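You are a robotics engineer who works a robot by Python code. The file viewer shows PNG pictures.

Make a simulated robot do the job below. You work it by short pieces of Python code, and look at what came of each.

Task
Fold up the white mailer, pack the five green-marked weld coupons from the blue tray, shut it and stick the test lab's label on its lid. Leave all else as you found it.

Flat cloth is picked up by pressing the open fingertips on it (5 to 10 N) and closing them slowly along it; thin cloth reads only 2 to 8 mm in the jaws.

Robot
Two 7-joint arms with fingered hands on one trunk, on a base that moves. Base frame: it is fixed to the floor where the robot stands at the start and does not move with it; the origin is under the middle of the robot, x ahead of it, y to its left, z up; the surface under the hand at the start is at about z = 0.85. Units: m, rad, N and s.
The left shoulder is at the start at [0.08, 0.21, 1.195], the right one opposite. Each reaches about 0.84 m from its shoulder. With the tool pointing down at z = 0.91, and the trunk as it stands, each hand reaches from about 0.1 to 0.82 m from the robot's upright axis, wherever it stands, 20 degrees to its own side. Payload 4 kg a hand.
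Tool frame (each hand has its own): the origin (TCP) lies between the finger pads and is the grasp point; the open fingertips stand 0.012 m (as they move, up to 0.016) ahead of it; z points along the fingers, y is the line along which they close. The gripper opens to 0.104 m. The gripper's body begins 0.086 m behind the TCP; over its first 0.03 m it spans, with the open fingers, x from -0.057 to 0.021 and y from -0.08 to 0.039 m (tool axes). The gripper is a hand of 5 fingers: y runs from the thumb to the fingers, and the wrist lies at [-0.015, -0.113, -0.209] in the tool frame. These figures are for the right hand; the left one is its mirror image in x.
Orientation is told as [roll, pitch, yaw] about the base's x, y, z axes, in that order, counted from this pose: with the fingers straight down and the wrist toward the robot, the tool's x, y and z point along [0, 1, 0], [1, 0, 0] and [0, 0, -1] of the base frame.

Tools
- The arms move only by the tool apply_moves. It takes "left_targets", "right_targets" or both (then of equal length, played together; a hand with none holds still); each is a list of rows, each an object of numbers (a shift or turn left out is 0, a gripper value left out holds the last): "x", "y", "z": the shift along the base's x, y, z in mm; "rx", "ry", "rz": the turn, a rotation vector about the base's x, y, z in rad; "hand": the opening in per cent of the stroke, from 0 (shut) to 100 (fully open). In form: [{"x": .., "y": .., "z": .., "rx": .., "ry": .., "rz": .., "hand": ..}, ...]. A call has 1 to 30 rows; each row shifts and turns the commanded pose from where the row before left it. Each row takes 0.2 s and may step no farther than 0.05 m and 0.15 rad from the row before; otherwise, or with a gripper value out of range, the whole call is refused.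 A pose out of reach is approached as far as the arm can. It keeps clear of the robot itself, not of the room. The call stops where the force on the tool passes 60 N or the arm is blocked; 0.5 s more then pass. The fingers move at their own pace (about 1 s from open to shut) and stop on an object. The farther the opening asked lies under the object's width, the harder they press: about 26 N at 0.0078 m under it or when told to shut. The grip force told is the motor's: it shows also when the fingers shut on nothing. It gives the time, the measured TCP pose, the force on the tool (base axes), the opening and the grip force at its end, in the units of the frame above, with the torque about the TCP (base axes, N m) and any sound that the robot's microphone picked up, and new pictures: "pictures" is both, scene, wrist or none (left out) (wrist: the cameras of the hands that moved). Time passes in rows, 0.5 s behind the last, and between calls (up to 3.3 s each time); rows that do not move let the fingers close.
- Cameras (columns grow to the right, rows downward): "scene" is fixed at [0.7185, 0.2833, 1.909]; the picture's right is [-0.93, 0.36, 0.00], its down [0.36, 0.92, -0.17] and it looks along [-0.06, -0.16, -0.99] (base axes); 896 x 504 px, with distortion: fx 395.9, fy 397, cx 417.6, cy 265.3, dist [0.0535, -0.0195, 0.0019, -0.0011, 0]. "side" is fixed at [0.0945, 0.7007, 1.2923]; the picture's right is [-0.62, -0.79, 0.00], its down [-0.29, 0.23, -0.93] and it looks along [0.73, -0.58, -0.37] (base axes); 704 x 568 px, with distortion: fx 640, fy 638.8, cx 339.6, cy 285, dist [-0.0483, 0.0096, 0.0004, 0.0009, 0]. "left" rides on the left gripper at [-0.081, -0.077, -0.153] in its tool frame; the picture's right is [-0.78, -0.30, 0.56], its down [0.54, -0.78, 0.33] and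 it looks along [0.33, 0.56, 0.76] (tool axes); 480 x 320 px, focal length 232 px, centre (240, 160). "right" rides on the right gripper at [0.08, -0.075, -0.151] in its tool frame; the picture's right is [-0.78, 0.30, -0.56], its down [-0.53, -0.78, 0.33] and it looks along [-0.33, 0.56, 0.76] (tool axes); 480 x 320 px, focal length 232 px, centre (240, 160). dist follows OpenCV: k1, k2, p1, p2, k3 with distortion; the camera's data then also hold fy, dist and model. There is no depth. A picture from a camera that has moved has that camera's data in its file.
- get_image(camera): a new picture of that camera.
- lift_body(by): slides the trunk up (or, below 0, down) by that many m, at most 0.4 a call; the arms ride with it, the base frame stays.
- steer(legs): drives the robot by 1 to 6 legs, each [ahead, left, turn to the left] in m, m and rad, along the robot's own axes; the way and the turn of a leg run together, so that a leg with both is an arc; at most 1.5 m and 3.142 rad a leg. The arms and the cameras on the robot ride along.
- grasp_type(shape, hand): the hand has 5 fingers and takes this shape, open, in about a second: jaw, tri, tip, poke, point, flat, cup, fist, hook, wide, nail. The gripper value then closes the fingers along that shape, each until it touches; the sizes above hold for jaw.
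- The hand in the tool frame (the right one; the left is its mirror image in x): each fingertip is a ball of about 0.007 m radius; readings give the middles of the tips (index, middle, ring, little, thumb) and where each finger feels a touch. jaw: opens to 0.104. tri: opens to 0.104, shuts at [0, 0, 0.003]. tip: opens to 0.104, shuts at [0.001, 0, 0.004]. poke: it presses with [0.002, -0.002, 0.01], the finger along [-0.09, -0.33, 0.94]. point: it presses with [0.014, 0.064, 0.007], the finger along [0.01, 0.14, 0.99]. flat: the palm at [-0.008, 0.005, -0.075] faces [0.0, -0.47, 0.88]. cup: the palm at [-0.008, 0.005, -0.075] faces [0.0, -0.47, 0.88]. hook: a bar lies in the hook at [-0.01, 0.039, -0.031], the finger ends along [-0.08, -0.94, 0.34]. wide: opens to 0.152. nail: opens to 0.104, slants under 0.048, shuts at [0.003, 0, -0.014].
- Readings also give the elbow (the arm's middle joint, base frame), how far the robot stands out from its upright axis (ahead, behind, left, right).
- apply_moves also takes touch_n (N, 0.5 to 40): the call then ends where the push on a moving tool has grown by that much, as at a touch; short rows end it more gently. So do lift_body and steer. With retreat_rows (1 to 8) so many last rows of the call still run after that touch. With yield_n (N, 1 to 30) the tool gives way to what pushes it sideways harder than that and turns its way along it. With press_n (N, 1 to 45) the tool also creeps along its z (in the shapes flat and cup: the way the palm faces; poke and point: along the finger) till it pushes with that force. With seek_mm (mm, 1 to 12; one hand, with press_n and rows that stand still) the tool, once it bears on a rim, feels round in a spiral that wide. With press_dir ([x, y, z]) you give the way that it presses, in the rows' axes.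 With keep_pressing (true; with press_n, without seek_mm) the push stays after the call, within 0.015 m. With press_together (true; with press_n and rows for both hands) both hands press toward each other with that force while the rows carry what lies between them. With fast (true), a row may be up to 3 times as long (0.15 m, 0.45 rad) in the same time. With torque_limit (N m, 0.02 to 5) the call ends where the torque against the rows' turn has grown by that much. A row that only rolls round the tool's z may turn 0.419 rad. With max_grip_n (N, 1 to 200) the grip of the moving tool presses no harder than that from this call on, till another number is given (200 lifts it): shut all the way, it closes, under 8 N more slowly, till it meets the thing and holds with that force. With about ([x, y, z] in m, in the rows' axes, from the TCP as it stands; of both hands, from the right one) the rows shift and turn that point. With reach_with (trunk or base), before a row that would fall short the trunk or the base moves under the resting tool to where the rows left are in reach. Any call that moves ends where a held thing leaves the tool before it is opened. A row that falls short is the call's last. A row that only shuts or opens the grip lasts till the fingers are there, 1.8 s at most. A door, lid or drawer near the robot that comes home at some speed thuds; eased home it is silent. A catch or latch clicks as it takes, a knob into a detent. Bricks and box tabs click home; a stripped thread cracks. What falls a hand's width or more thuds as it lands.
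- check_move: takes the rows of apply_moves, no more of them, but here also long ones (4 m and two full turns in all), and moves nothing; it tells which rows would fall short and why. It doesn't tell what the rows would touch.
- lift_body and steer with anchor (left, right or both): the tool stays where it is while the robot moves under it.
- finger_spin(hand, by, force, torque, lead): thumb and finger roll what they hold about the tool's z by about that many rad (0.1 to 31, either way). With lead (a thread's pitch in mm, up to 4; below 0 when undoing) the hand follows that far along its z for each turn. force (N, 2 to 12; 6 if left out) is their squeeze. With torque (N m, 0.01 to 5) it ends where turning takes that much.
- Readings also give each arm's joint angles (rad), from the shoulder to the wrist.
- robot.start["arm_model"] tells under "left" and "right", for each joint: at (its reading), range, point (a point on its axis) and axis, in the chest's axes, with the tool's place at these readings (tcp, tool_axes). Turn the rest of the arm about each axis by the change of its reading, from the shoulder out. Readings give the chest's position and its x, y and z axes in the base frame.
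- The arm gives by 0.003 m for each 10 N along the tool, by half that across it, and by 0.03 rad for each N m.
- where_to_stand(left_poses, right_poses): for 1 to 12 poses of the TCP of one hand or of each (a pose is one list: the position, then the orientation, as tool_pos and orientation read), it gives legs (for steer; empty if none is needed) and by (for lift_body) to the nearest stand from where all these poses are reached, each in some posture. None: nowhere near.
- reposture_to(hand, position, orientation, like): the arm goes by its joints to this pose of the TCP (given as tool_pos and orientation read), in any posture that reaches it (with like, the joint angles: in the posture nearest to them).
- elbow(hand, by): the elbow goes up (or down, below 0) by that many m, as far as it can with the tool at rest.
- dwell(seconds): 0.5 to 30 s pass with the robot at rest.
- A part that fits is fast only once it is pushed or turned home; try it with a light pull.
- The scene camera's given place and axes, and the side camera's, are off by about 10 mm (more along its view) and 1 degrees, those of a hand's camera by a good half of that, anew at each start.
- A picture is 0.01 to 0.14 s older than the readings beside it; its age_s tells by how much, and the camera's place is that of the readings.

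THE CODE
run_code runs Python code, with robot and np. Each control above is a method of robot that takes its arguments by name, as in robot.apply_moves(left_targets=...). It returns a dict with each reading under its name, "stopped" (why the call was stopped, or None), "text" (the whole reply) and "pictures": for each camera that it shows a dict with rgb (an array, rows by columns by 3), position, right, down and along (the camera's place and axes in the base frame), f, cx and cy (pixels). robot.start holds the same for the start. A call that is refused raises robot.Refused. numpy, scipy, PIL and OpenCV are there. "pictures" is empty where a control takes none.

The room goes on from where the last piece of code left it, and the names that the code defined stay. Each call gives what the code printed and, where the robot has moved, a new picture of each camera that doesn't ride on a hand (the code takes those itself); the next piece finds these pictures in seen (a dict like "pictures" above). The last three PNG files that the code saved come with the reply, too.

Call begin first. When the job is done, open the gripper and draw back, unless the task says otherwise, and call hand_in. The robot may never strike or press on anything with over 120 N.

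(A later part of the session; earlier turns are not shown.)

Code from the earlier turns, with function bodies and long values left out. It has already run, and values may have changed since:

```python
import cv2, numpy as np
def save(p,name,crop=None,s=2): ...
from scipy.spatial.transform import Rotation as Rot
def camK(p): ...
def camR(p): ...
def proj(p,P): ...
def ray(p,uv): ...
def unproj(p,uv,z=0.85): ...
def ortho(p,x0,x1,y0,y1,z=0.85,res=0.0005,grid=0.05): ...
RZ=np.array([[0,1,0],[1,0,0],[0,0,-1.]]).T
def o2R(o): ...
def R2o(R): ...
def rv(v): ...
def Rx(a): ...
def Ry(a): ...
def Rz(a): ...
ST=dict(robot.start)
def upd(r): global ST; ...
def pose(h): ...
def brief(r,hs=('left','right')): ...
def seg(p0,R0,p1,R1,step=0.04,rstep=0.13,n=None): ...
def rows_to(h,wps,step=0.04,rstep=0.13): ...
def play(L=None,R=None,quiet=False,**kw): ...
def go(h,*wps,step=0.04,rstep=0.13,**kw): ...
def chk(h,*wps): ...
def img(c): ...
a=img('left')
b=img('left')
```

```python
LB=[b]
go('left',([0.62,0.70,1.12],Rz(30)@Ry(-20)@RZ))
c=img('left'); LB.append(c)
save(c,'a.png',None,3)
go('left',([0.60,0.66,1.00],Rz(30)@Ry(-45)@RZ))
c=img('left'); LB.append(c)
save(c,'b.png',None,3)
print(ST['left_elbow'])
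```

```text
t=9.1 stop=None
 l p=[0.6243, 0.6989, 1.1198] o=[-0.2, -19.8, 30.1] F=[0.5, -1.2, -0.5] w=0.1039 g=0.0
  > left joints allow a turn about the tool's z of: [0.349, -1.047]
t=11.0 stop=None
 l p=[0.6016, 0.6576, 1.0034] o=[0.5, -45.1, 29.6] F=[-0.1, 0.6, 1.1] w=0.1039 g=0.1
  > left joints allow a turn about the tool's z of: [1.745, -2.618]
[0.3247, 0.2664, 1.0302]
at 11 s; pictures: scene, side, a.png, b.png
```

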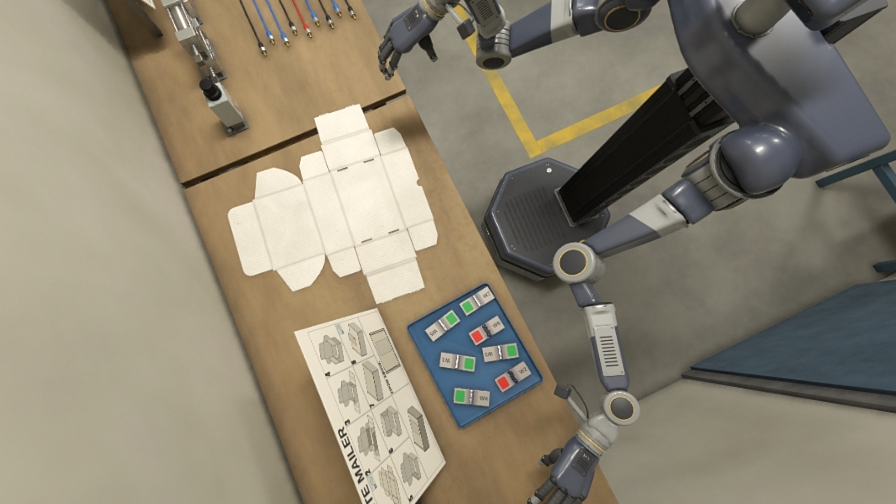

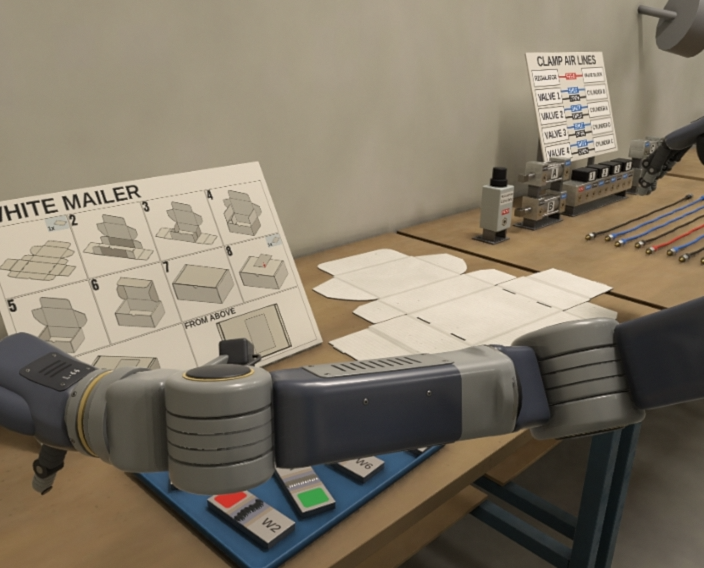

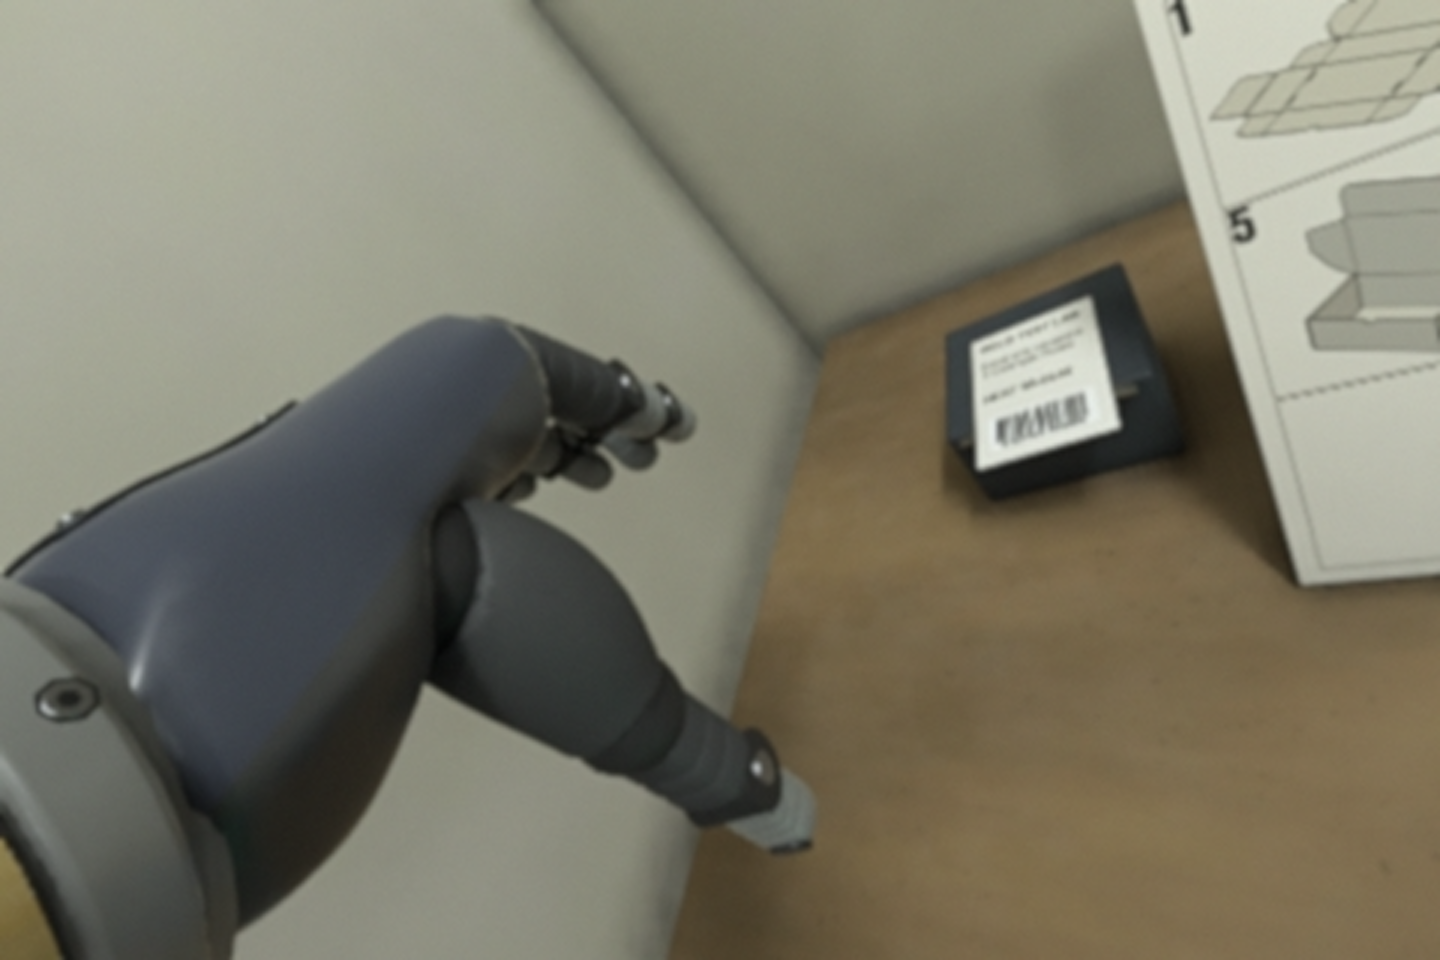

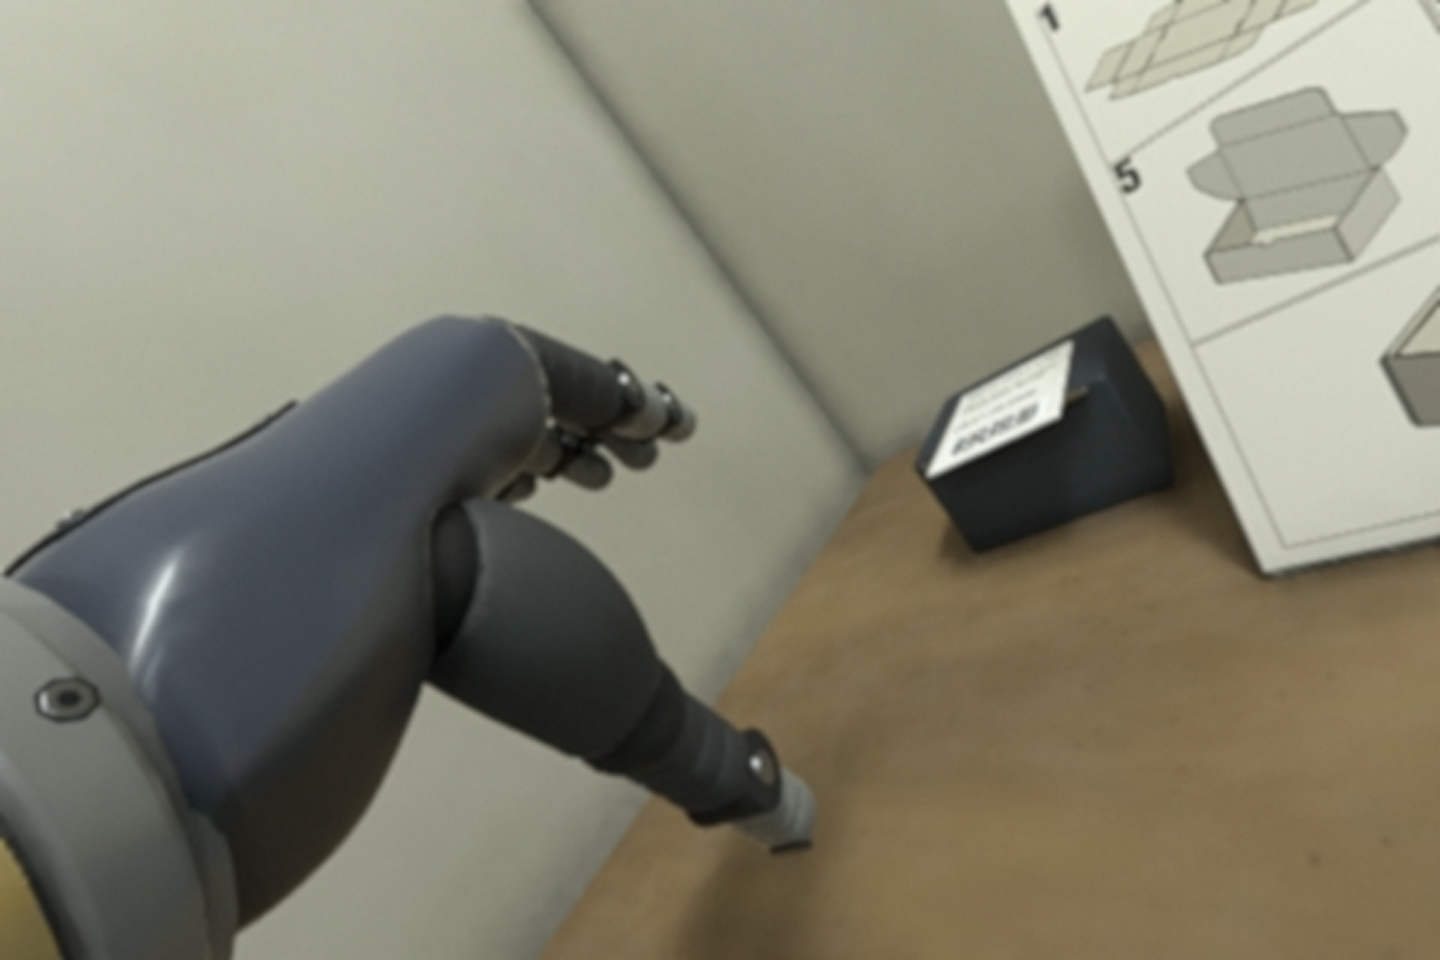

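```python
def tri(obs):
    A=np.zeros((3,3));b=np.zeros(3)
    for p,uv in obs:
        v=ray(p,[uv])[0]; M=np.eye(3)-np.outer(v,v); A+=M; b+=M@p['position']
    X=np.linalg.solve(A,b)
    return X,[np.round(proj(p,X)[0]-uv,1).tolist() for p,uv in obs]
for nm,pts in dict(nl=[(1217,439),(976,471),(928,477)],nr=[(1373,431),(1121,429),(1061,417)],fr=[(1413,299),(1091,296),(1074,341)],fl=[(1267,322),(970,345),(961,397)]).items():
    print(nm,tri([(p,(np.array(u)+0.5)/3-0.5) for p,u in zip(LB,pts)]))
go('left',([0.58,0.60,1.08],Rz(20)@Ry(-30)@RZ),([0.70,0.55,1.02],Rz(15)@Ry(-25)@RZ))
B1=img('left')
go('left',([0.70,0.38,1.02],Rz(15)@Ry(-25)@RZ))
B2=img('left')
save(B1,'a.png',None,3);save(B2,'b.png',None,3)
```

```text
nl (array([0.81584765, 0.73401573, 0.93162674]), [[0.9, -1.4], [0.6, 0.9], [-1.1, 0.7]])
nr (array([0.82838284, 0.65789531, 0.9307679 ]), [[0.7, -1.5], [0.6, 1.1], [-0.8, 0.5]])
fr (array([0.94248987, 0.67756358, 0.93063389]), [[1.1, -1.0], [0.1, 0.9], [-0.7, 0.2]])
fl (array([0.92784466, 0.75264303, 0.93345928]), [[0.4, -0.6], [0.2, 0.4], [-0.3, 0.2]])
t=12.9 stop=None
 l p=[0.697, 0.5471, 1.0196] o=[0.1, -24.9, 15.2] F=[0.1, -0.6, -0.6] w=0.1039 g=0.0
  > left joints allow a turn about the tool's z of: [0.873, -1.571]
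t=15.1 stop=None
 l p=[0.7002, 0.3841, 1.0199] o=[-0.1, -25.0, 14.8] F=[-0.2, 0.2, -0.8] w=0.1039 g=0.2
  > left joints allow a turn about the tool's z of: [1.745, -1.92]
at 15 s; pictures: scene, side, a.png, b.png
```

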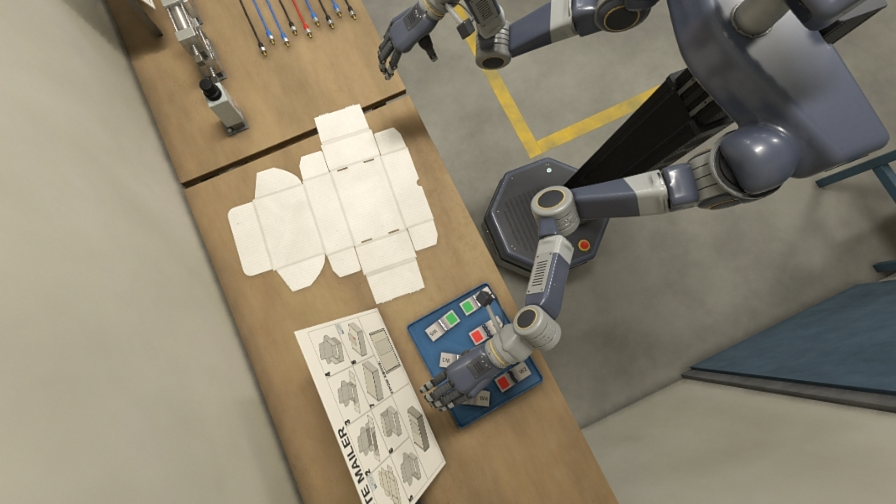

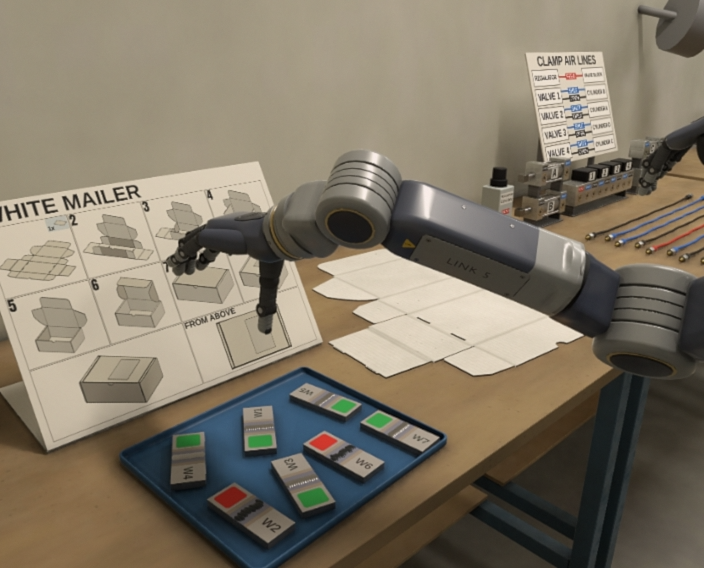

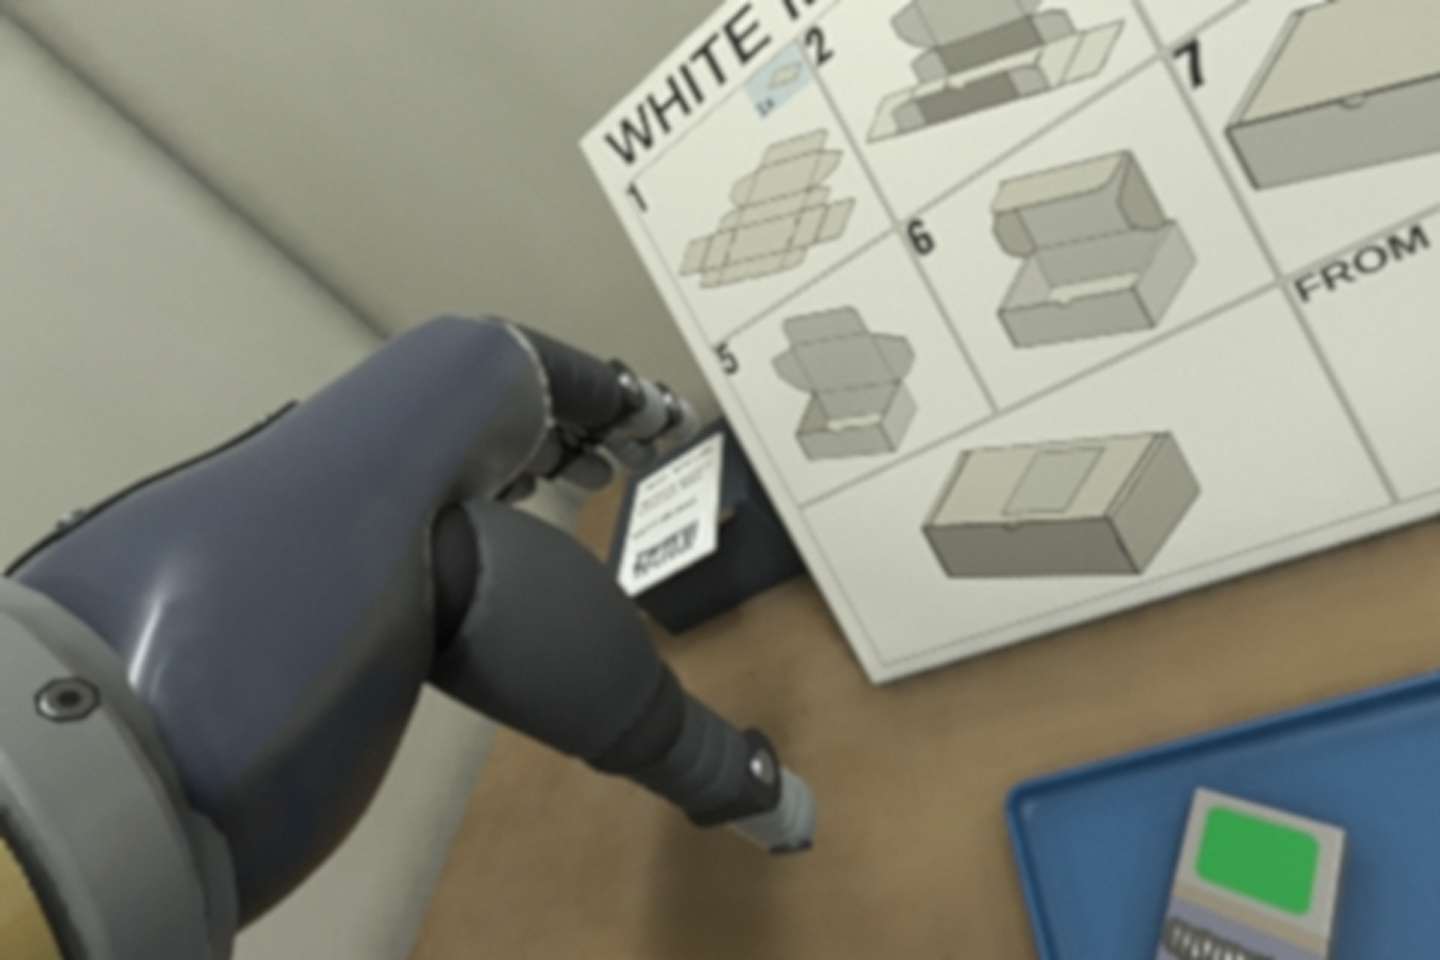

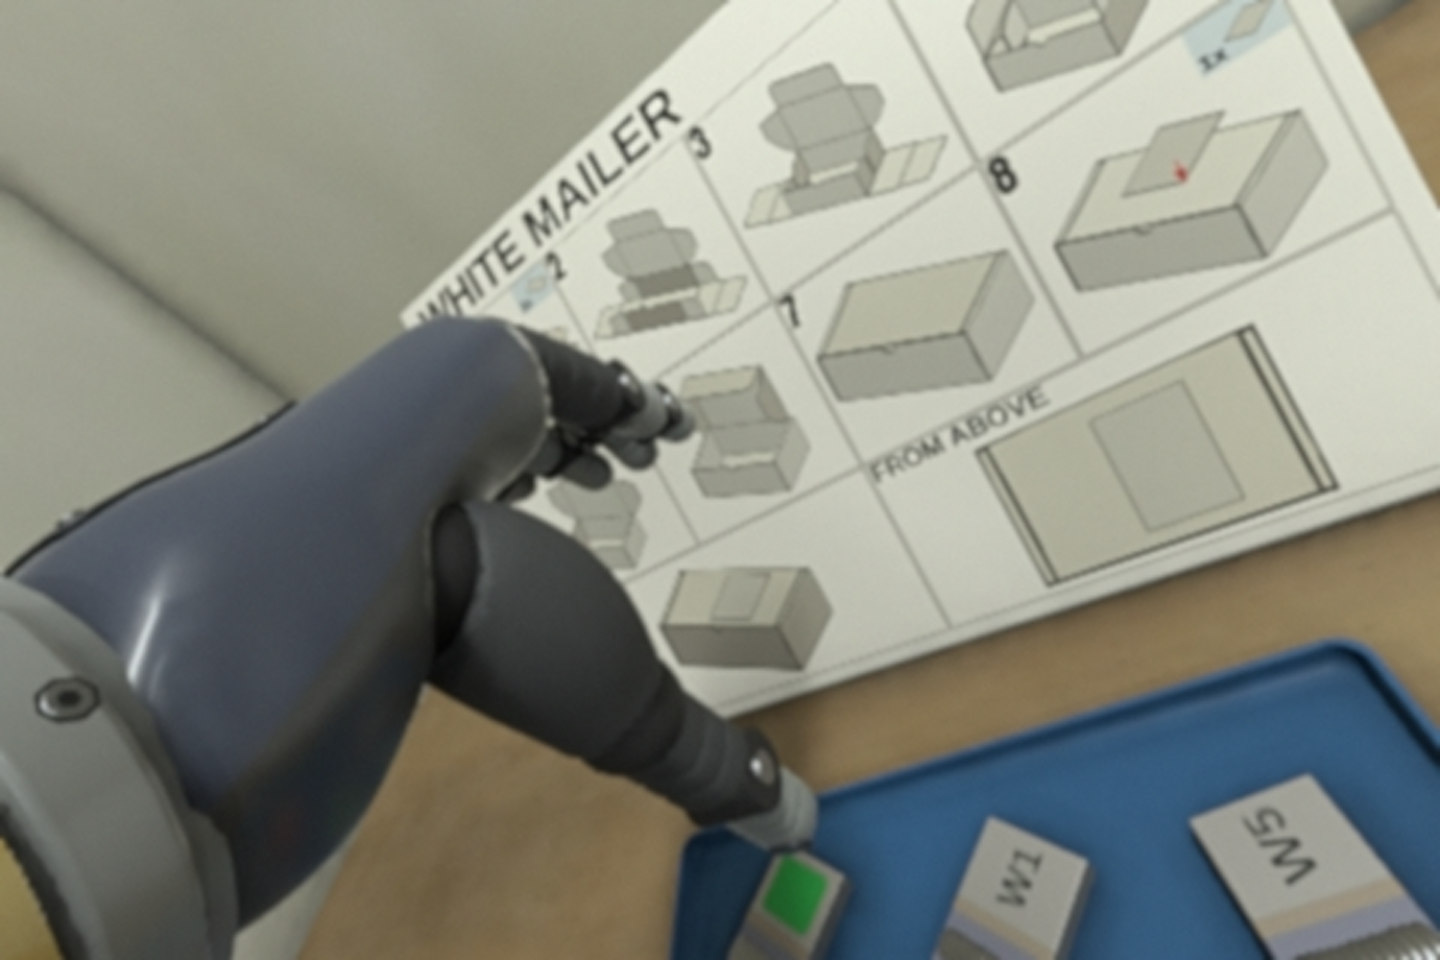

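```python
go('left',([0.55,0.35,1.08],Ry(-20)@RZ))
r=upd(robot.lift_body(by=0.15)); brief(r)
go('left',([0.45,0.35,1.10],Rz(0)@RZ))
print(ST['left_elbow'],ST['right_elbow'],ST['chest position'])
SH={}
ims=[]
for s in ['point','poke','flat','nail','tip','hook']:
    r=upd(robot.grasp_type(shape=s,hand='left'))
    SH[s]=(r['left_fingertips'],img('side'),img('left'),pose('left'))
    print(s,r['left_fingertips'],r['left_width'])
save(np.vstack([np.hstack([SH[s][1]['rgb'][60:480,150:650] for s in ss]) for ss in (['point','poke','flat'],['nail','tip','hook'])]),'a.png',None,1.2)
save(np.vstack([np.hstack([SH[s][2]['rgb'] for s in ss]) for ss in (['point','poke','flat'],['nail','tip','hook'])]),'b.png',None,1.2)
```

```text
t=16.6 stop=None
 l p=[0.5517, 0.3492, 1.0787] o=[0.1, -20.2, 0.1] F=[-0.8, -0.3, 0.0] w=0.1039 g=0.0
  > left joints allow a turn about the tool's z of: [0.524, -3.665]
t=18.9 stop=None
 l p=[0.5509, 0.3496, 1.2287] o=[0.0, -20.1, 0.1] F=[0.1, 0.5, -0.2] w=0.1039 g=0.1
 r p=[0.5186, -0.3094, 1.2173] o=[0.1, 0.1, 0.0] F=[0.4, -0.4, -0.3] w=0.1036 g=0.0
t=20.4 stop=None
 l p=[0.4505, 0.3503, 1.1005] o=[-0.1, 0.0, 0.1] F=[0.4, 0.1, -0.2] w=0.104 g=0.1
  > left joints allow a turn about the tool's z of: [1.92, -3.84]
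[0.273, 0.1347, 1.1283] [0.2798, -0.3351, 1.1519] [0.0035, 0.0004, 1.3443]
point [[-0.014, 0.066, -0.0006], [0.0091, -0.0075, -0.0522], [0.025, -0.0112, -0.0568], [0.0367, -0.0115, -0.0611], [-0.0181, 0.0338, -0.0285]] 0.0
poke [[-0.0027, 0.0042, 0.0038], [0.0087, -0.0032, -0.0427], [0.0251, -0.0071, -0.0518], [0.04, -0.0088, -0.055], [-0.0117, 0.0008, -0.0392]] 0.0
flat [[-0.0098, 0.0909, -0.0179], [0.0103, 0.1006, -0.0129], [0.0317, 0.0923, -0.0193], [0.0565, 0.0667, -0.0273], [-0.0449, 0.0547, -0.048]] 0.0
nail [[0.0007, 0.0549, 0.0033], [0.0092, -0.003, -0.044], [0.0247, -0.0072, -0.0504], [0.0382, -0.0091, -0.0557], [-0.0082, -0.0531, 0.0039]] 0.0958
tip [[0.0007, 0.0549, 0.0033], [0.009, -0.0035, -0.0478], [0.0254, -0.0065, -0.0557], [0.037, -0.0083, -0.0622], [0.0, -0.0593, 0.0011]] 0.0938
hook [[-0.0084, 0.0349, -0.015], [0.0103, 0.0404, -0.0087], [0.0283, 0.0334, -0.0143], [0.0467, 0.0251, -0.0296], [-0.0488, 0.0501, -0.042]] 0.0402
at 29 s; pictures: scene, side, a.png, b.png
```

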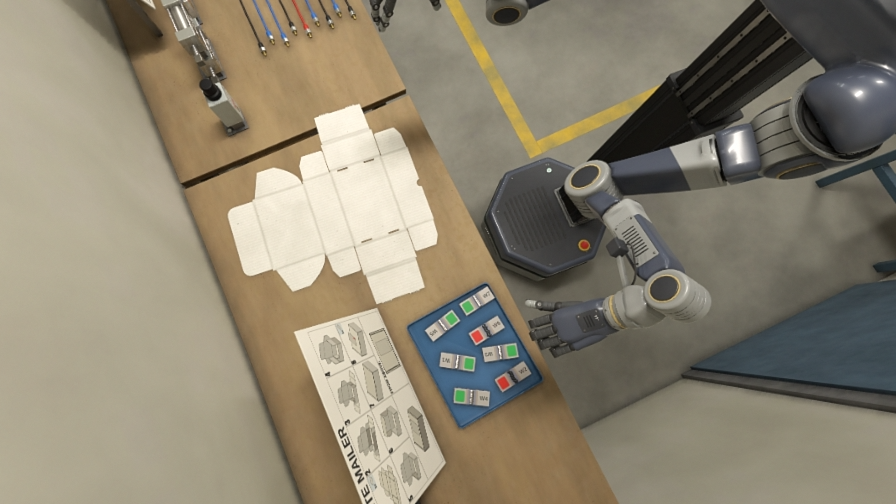

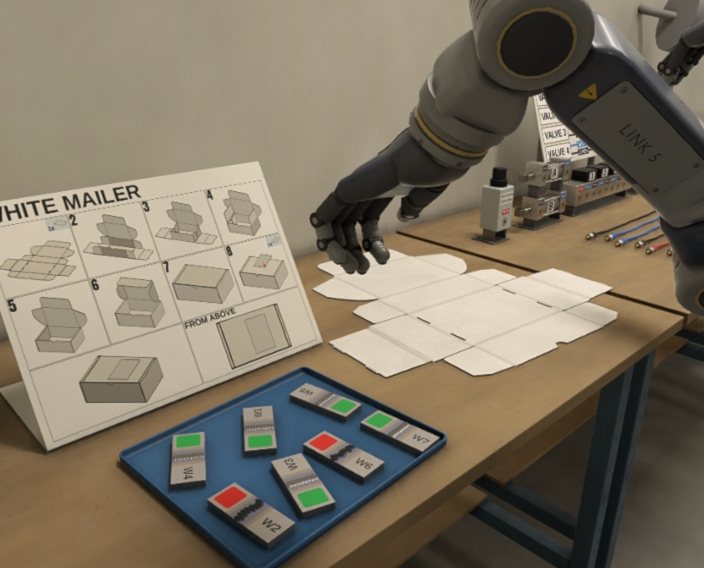

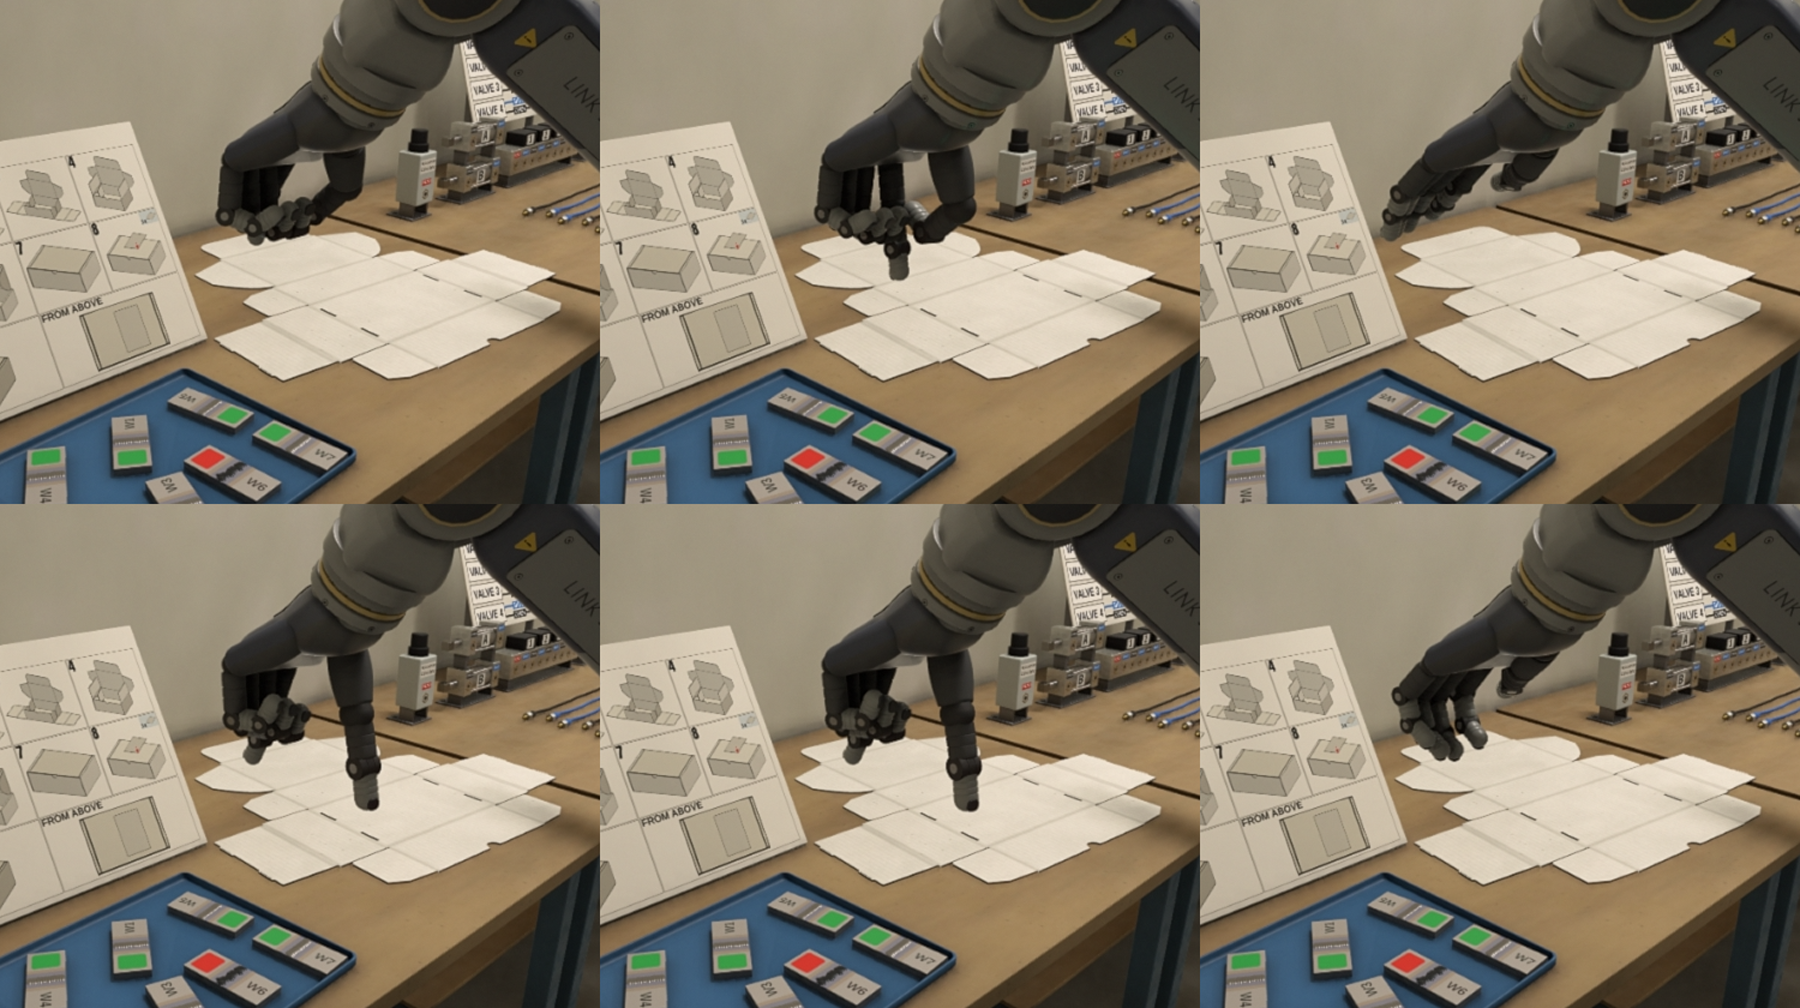

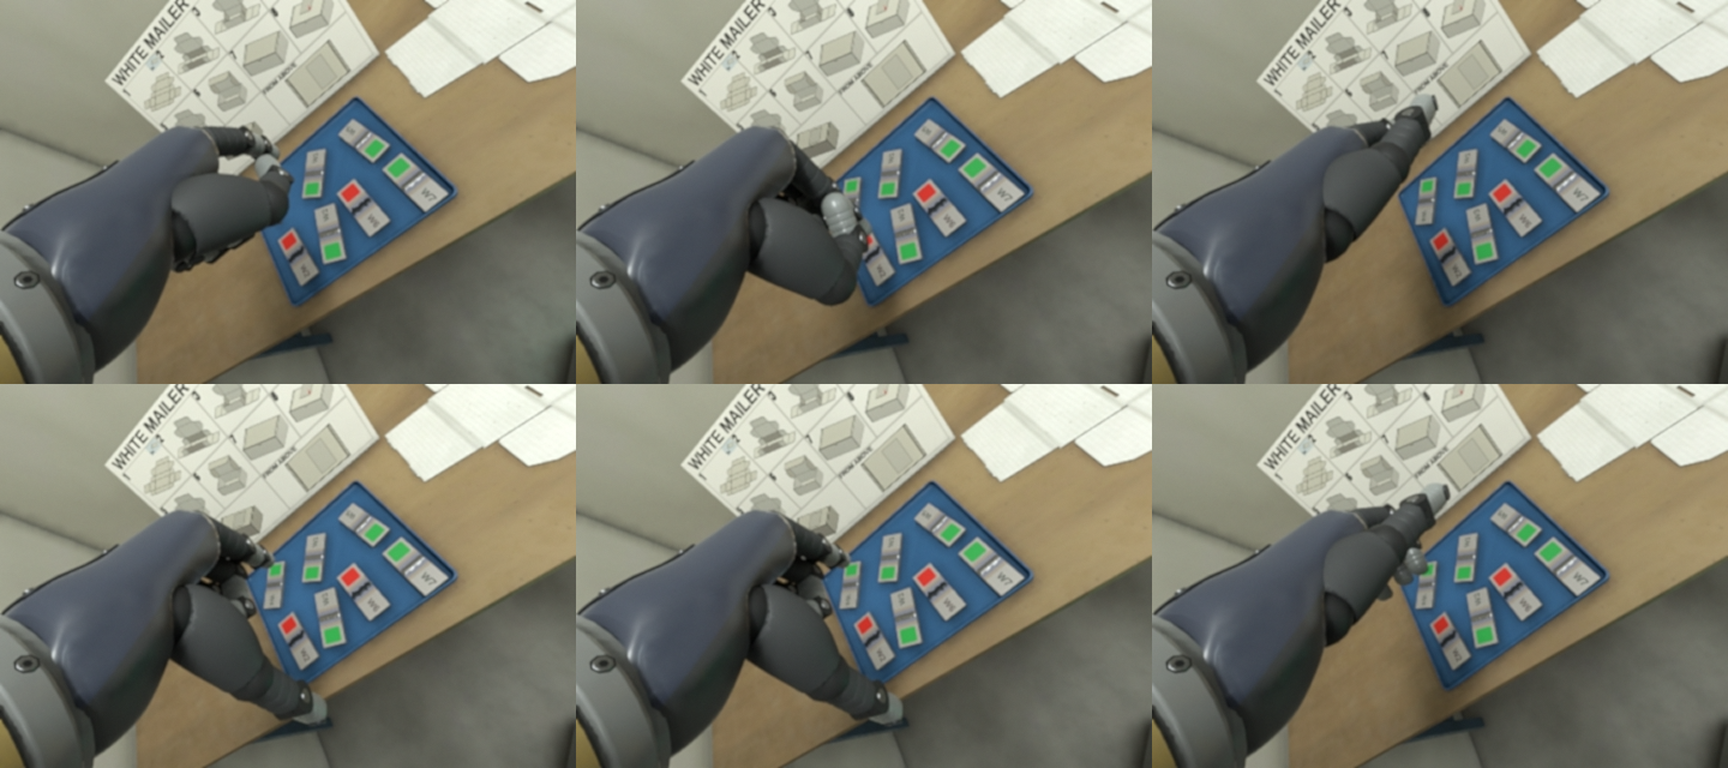

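```python
upd(robot.grasp_type(shape='jaw',hand='left'))
go('left',([0.45,0.3,1.2],Ry(-10)@RZ))
r=upd(robot.steer(legs=[[0.13,-0.10,0]])); brief(r); print(r['robot x, y, heading'],r['stands out'])
print(chk('left',([0.45,0.5,1.45],Rz(30)@Ry(-50)@RZ)))
print(chk('right',([0.55,0.1,1.1],Rz(50)@Ry(-20)@RZ)))
```

```text
t=31.7 stop=None
 l p=[0.4495, 0.2975, 1.2006] o=[0.2, -10.0, -0.3] F=[1.0, -0.2, 0.7] w=0.0952 g=0.1
  > left joints allow a turn about the tool's z of: [1.745, -4.014]
t=33.9 stop=None
 l p=[0.5835, 0.1933, 1.199] o=[0.1, -9.7, -0.2] F=[-1.0, 0.0, -0.3] w=0.0952 g=0.0
 r p=[0.6523, -0.414, 1.217] o=[0.2, 0.3, 0.1] F=[-0.8, -0.2, -0.9] w=0.1036 g=0.0
[0.1323, -0.105, 0.001] [0.596, 0.27, 0.362, 0.395]
every row is in reach
left fingertips at the last pose, as now bent (base frame): [[0.485, 0.516, 1.494], [0.478, 0.532, 1.494], [0.468, 0.544, 1.497], [0.445, 0.55, 1.507], [0.415, 0.483, 1.404]]
right hand would fall short: row 1 (row 1: the arm would meet the other arm; short by 0.086 m and 0.157 rad; the last pose is in reach with the trunk moved by -0.05 m; with reach_with the robot looks for a place from which the rows are in reach)
right fingertips at the last pose, as now bent (base frame): [[0.579, 0.148, 1.119], [0.593, 0.138, 1.118], [0.605, 0.126, 1.122], [0.611, 0.11, 1.139], [0.513, 0.06, 1.079]]
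at 35 s; pictures: scene, side
```

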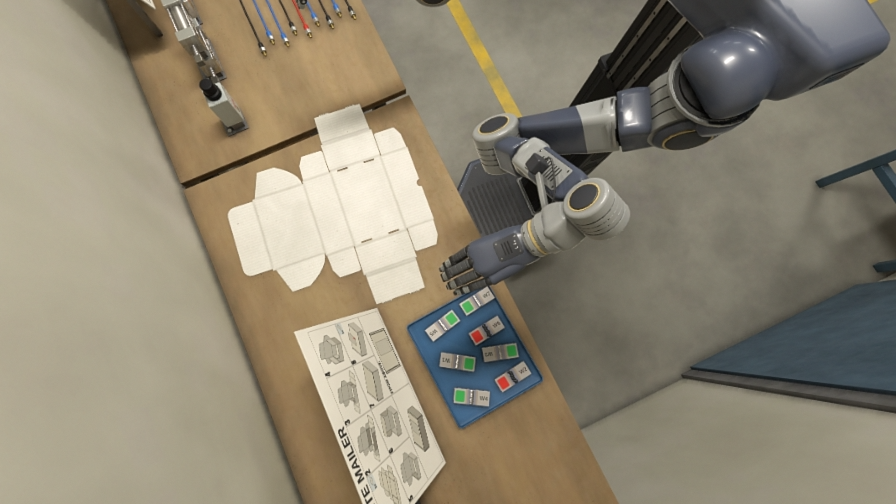

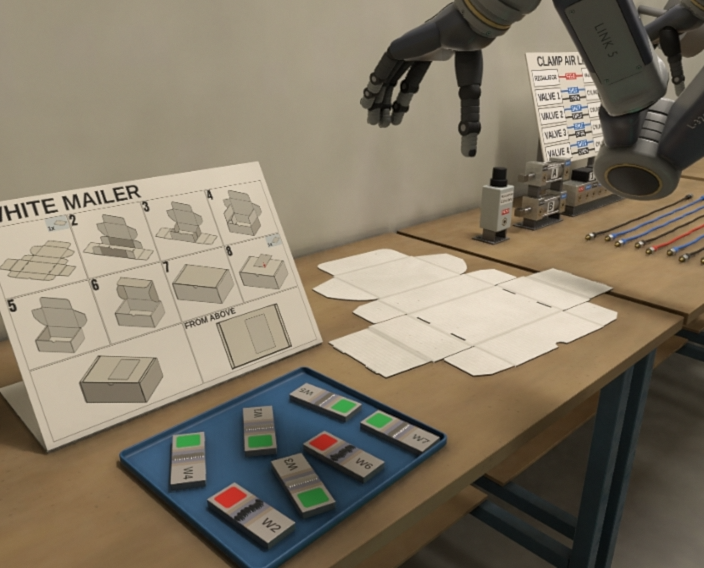

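```python
CAL={'left':[],'right':[]}
def snap(h):
    r=upd(robot.dwell(seconds=0.5)); p=img(h); p['tool']=pose(h); return p
go('right',([0.6,-0.45,1.2],Ry(-10)@RZ),quiet=True)
for P,R in [([0.66,0.10,1.10],Rz(0)@Ry(0)@RZ),([0.68,0.06,1.0],Rz(0)@Ry(-15)@RZ),([0.72,0.12,1.08],Rz(-30)@Ry(0)@RZ),([0.62,0.0,1.08],Rz(30)@Ry(-10)@RZ),([0.74,0.03,1.12],Rz(0)@Rx(10)@RZ)]:
    print(chk('left',(P,R))[:150])
    go('left',(P,R)); CAL['left'].append(snap('left')); print(ST['left_elbow'])
go('left',([0.58,0.25,1.2],Ry(-10)@RZ),quiet=True)
save(np.vstack([np.hstack([p['rgb'] for p in CAL['left'][:3]]),np.hstack([p['rgb'] for p in CAL['left'][3:]+[CAL['left'][0]]])]),'a.png',None,1.2)
```

```text
every row is in reach
left fingertips at the last pose, as now bent (base frame): [[0.718, 0.095, 1.097], [0.719, 0.112, 1.095], [0.72, 0.128, 1.099],
t=40.3 stop=None
 l p=[0.6602, 0.1046, 1.0984] o=[0.0, -0.1, -0.1] F=[-0.5, -0.3, 0.9] w=0.0952 g=0.0
  > left joints allow a turn about the tool's z of: [0.873, -3.142]
[0.3593, -0.0494, 1.1372]
every row is in reach
left fingertips at the last pose, as now bent (base frame): [[0.737, 0.052, 1.012], [0.738, 0.069, 1.012], [0.738, 0.085, 1.016]
t=42.7 stop=None
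 l p=[0.676, 0.0602, 1.0005] o=[-0.3, -14.7, 0.3] F=[-0.6, 0.2, 0.4] w=0.0952 g=0.0
  > left joints allow a turn about the tool's z of: [2.094, -3.316]
[0.2456, -0.0147, 1.0754]
every row is in reach
left fingertips at the last pose, as now bent (base frame): [[0.77, 0.083, 1.077], [0.779, 0.097, 1.076], [0.788, 0.11, 1.081], 
t=45.4 stop=None
 l p=[0.7213, 0.1216, 1.0812] o=[0.3, 0.1, -30.4] F=[-0.1, -0.5, -0.8] w=0.0952 g=0.0
  > left joints allow a turn about the tool's z of: [1.571, -2.967]
[0.4271, 0.0137, 1.1568]
every row is in reach
left fingertips at the last pose, as now bent (base frame): [[0.673, 0.02, 1.087], [0.666, 0.036, 1.086], [0.658, 0.05, 1.09], [
t=49.0 stop=None
 l p=[0.621, -0.0028, 1.0816] o=[0.1, -10.2, 30.3] F=[0.2, -0.3, 0.1] w=0.0952 g=0.1
  > left joints allow a turn about the tool's z of: [1.92, -2.618]
[0.2362, -0.0607, 1.0961]
every row is in reach
left fingertips at the last pose, as now bent (base frame): [[0.797, 0.024, 1.115], [0.798, 0.04, 1.116], [0.799, 0.056, 1.123],
t=52.3 stop=None
 l p=[0.7391, 0.031, 1.1182] o=[9.6, -0.1, -0.2] F=[-0.2, 0.6, 0.5] w=0.0952 g=0.0
  > left joints allow a turn about the tool's z of: [2.094, -1.92]
[0.3757, -0.0734, 1.1732]
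at 56 s; pictures: scene, side, a.png
```

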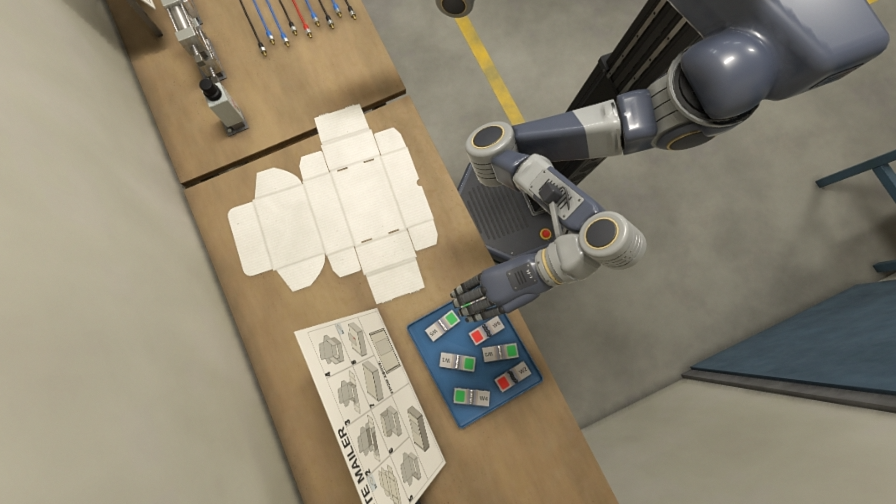

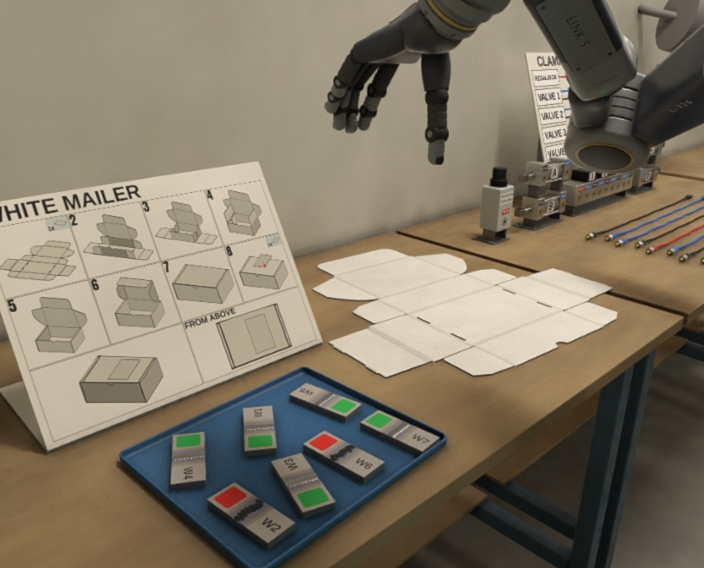

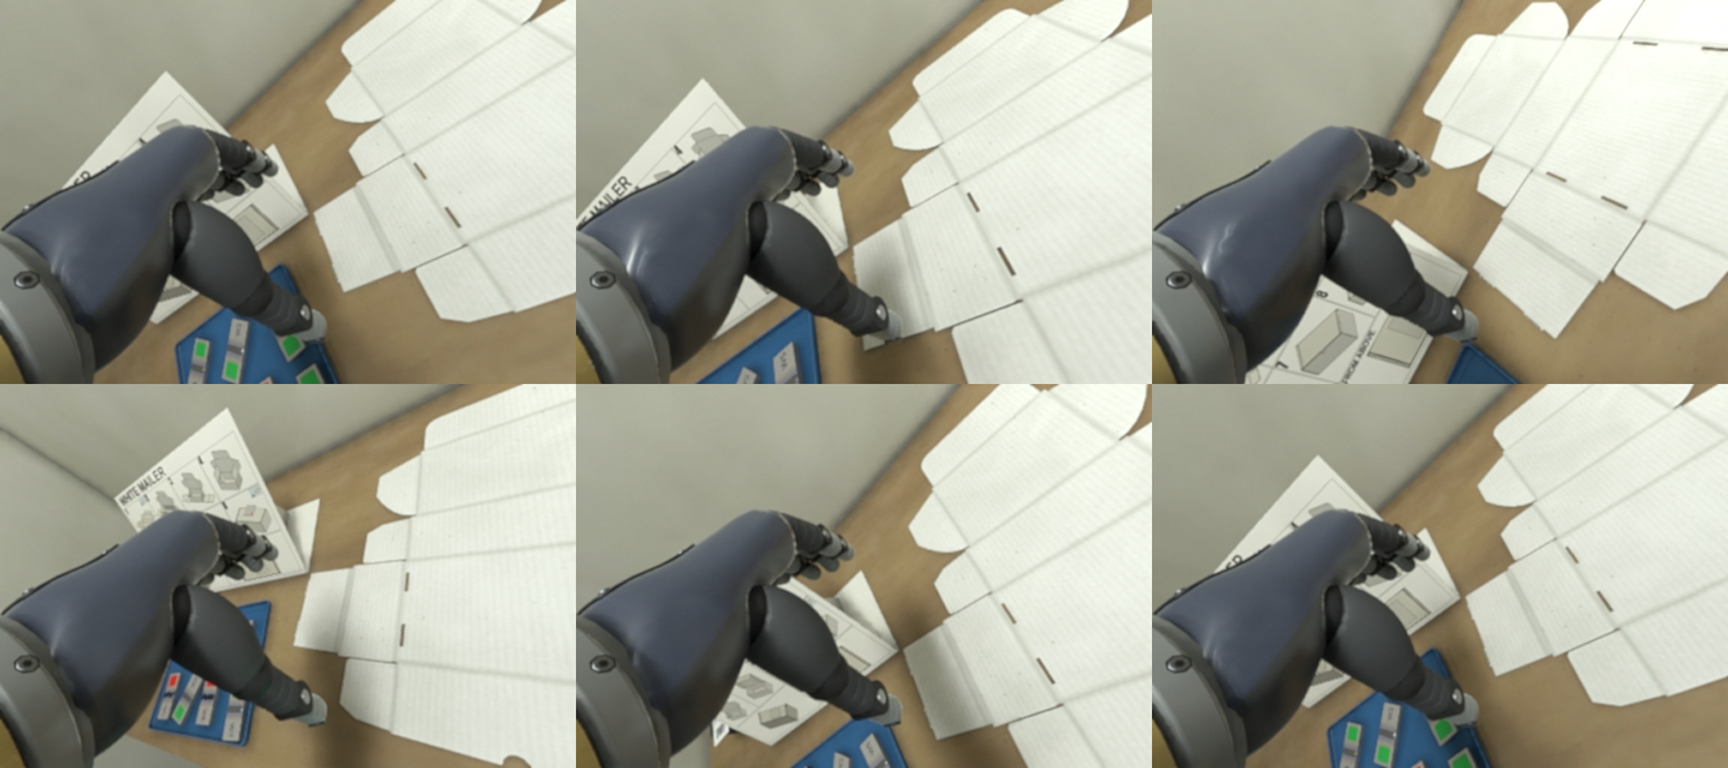

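```python
for P,R in [([0.66,-0.32,1.10],Rz(0)@Ry(0)@RZ),([0.68,-0.28,1.0],Rz(0)@Ry(-15)@RZ),([0.72,-0.34,1.1],Rz(30)@Ry(0)@RZ),([0.62,-0.22,1.08],Rz(-30)@Ry(-10)@RZ),([0.74,-0.25,1.12],Rz(0)@Rx(-10)@RZ)]:
    t=chk('right',(P,R)); print(t[:150])
    if t.startswith('every'):
        go('right',(P,R)); CAL['right'].append(snap('right')); print(ST['right_elbow'])
go('right',([0.6,-0.42,1.2],Ry(-10)@RZ),quiet=True)
c=CAL['right']+CAL['right']
save(np.vstack([np.hstack([p['rgb'] for p in c[:3]]),np.hstack([p['rgb'] for p in c[3:6]])]),'a.png',None,1.2)
```

```text
every row is in reach
right fingertips at the last pose, as now bent (base frame): [[0.717, -0.313, 1.099], [0.718, -0.33, 1.098], [0.718, -0.347, 1.1
t=60.3 stop=None
 r p=[0.6612, -0.3175, 1.1008] o=[-0.1, -0.2, 0.0] F=[-1.1, -0.6, -0.3] w=0.1037 g=0.1
  > right joints allow a turn about the tool's z of: [3.316, -3.316]
[0.3493, -0.3734, 1.0841]
every row is in reach
right fingertips at the last pose, as now bent (base frame): [[0.734, -0.275, 1.013], [0.736, -0.292, 1.012], [0.735, -0.309, 1.
t=62.8 stop=None
 r p=[0.678, -0.2792, 1.0004] o=[0.2, -15.0, 0.1] F=[-0.5, 0.8, -0.1] w=0.1037 g=0.1
  > right joints allow a turn about the tool's z of: [3.316, -3.665]
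[0.2421, -0.3346, 1.047]
every row is in reach
right fingertips at the last pose, as now bent (base frame): [[0.767, -0.308, 1.097], [0.776, -0.322, 1.096], [0.785, -0.337, 1.
t=65.6 stop=None
 r p=[0.7199, -0.3428, 1.0989] o=[-0.1, 0.2, 29.9] F=[-0.5, 1.3, 0.3] w=0.1037 g=0.1
  > right joints allow a turn about the tool's z of: [2.967, -1.745]
[0.3873, -0.415, 1.1235]
every row is in reach
right fingertips at the last pose, as now bent (base frame): [[0.673, -0.242, 1.089], [0.665, -0.258, 1.088], [0.656, -0.272, 1.
t=69.2 stop=None
 r p=[0.619, -0.218, 1.0834] o=[0.1, -10.1, -30.0] F=[0.3, -0.1, -0.2] w=0.1037 g=0.0
  > right joints allow a turn about the tool's z of: [2.793, -4.538]
[0.3312, -0.325, 1.0693]
every row is in reach
right fingertips at the last pose, as now bent (base frame): [[0.798, -0.245, 1.115], [0.799, -0.262, 1.117], [0.799, -0.278, 1.
t=72.0 stop=None
 r p=[0.7399, -0.2482, 1.1185] o=[-10.1, 0.0, -0.1] F=[0.0, -0.7, 0.4] w=0.1037 g=0.0
  > right joints allow a turn about the tool's z of: [1.92, -2.094]
[0.4256, -0.3482, 1.1366]
at 75 s; pictures: scene, side, a.png
```

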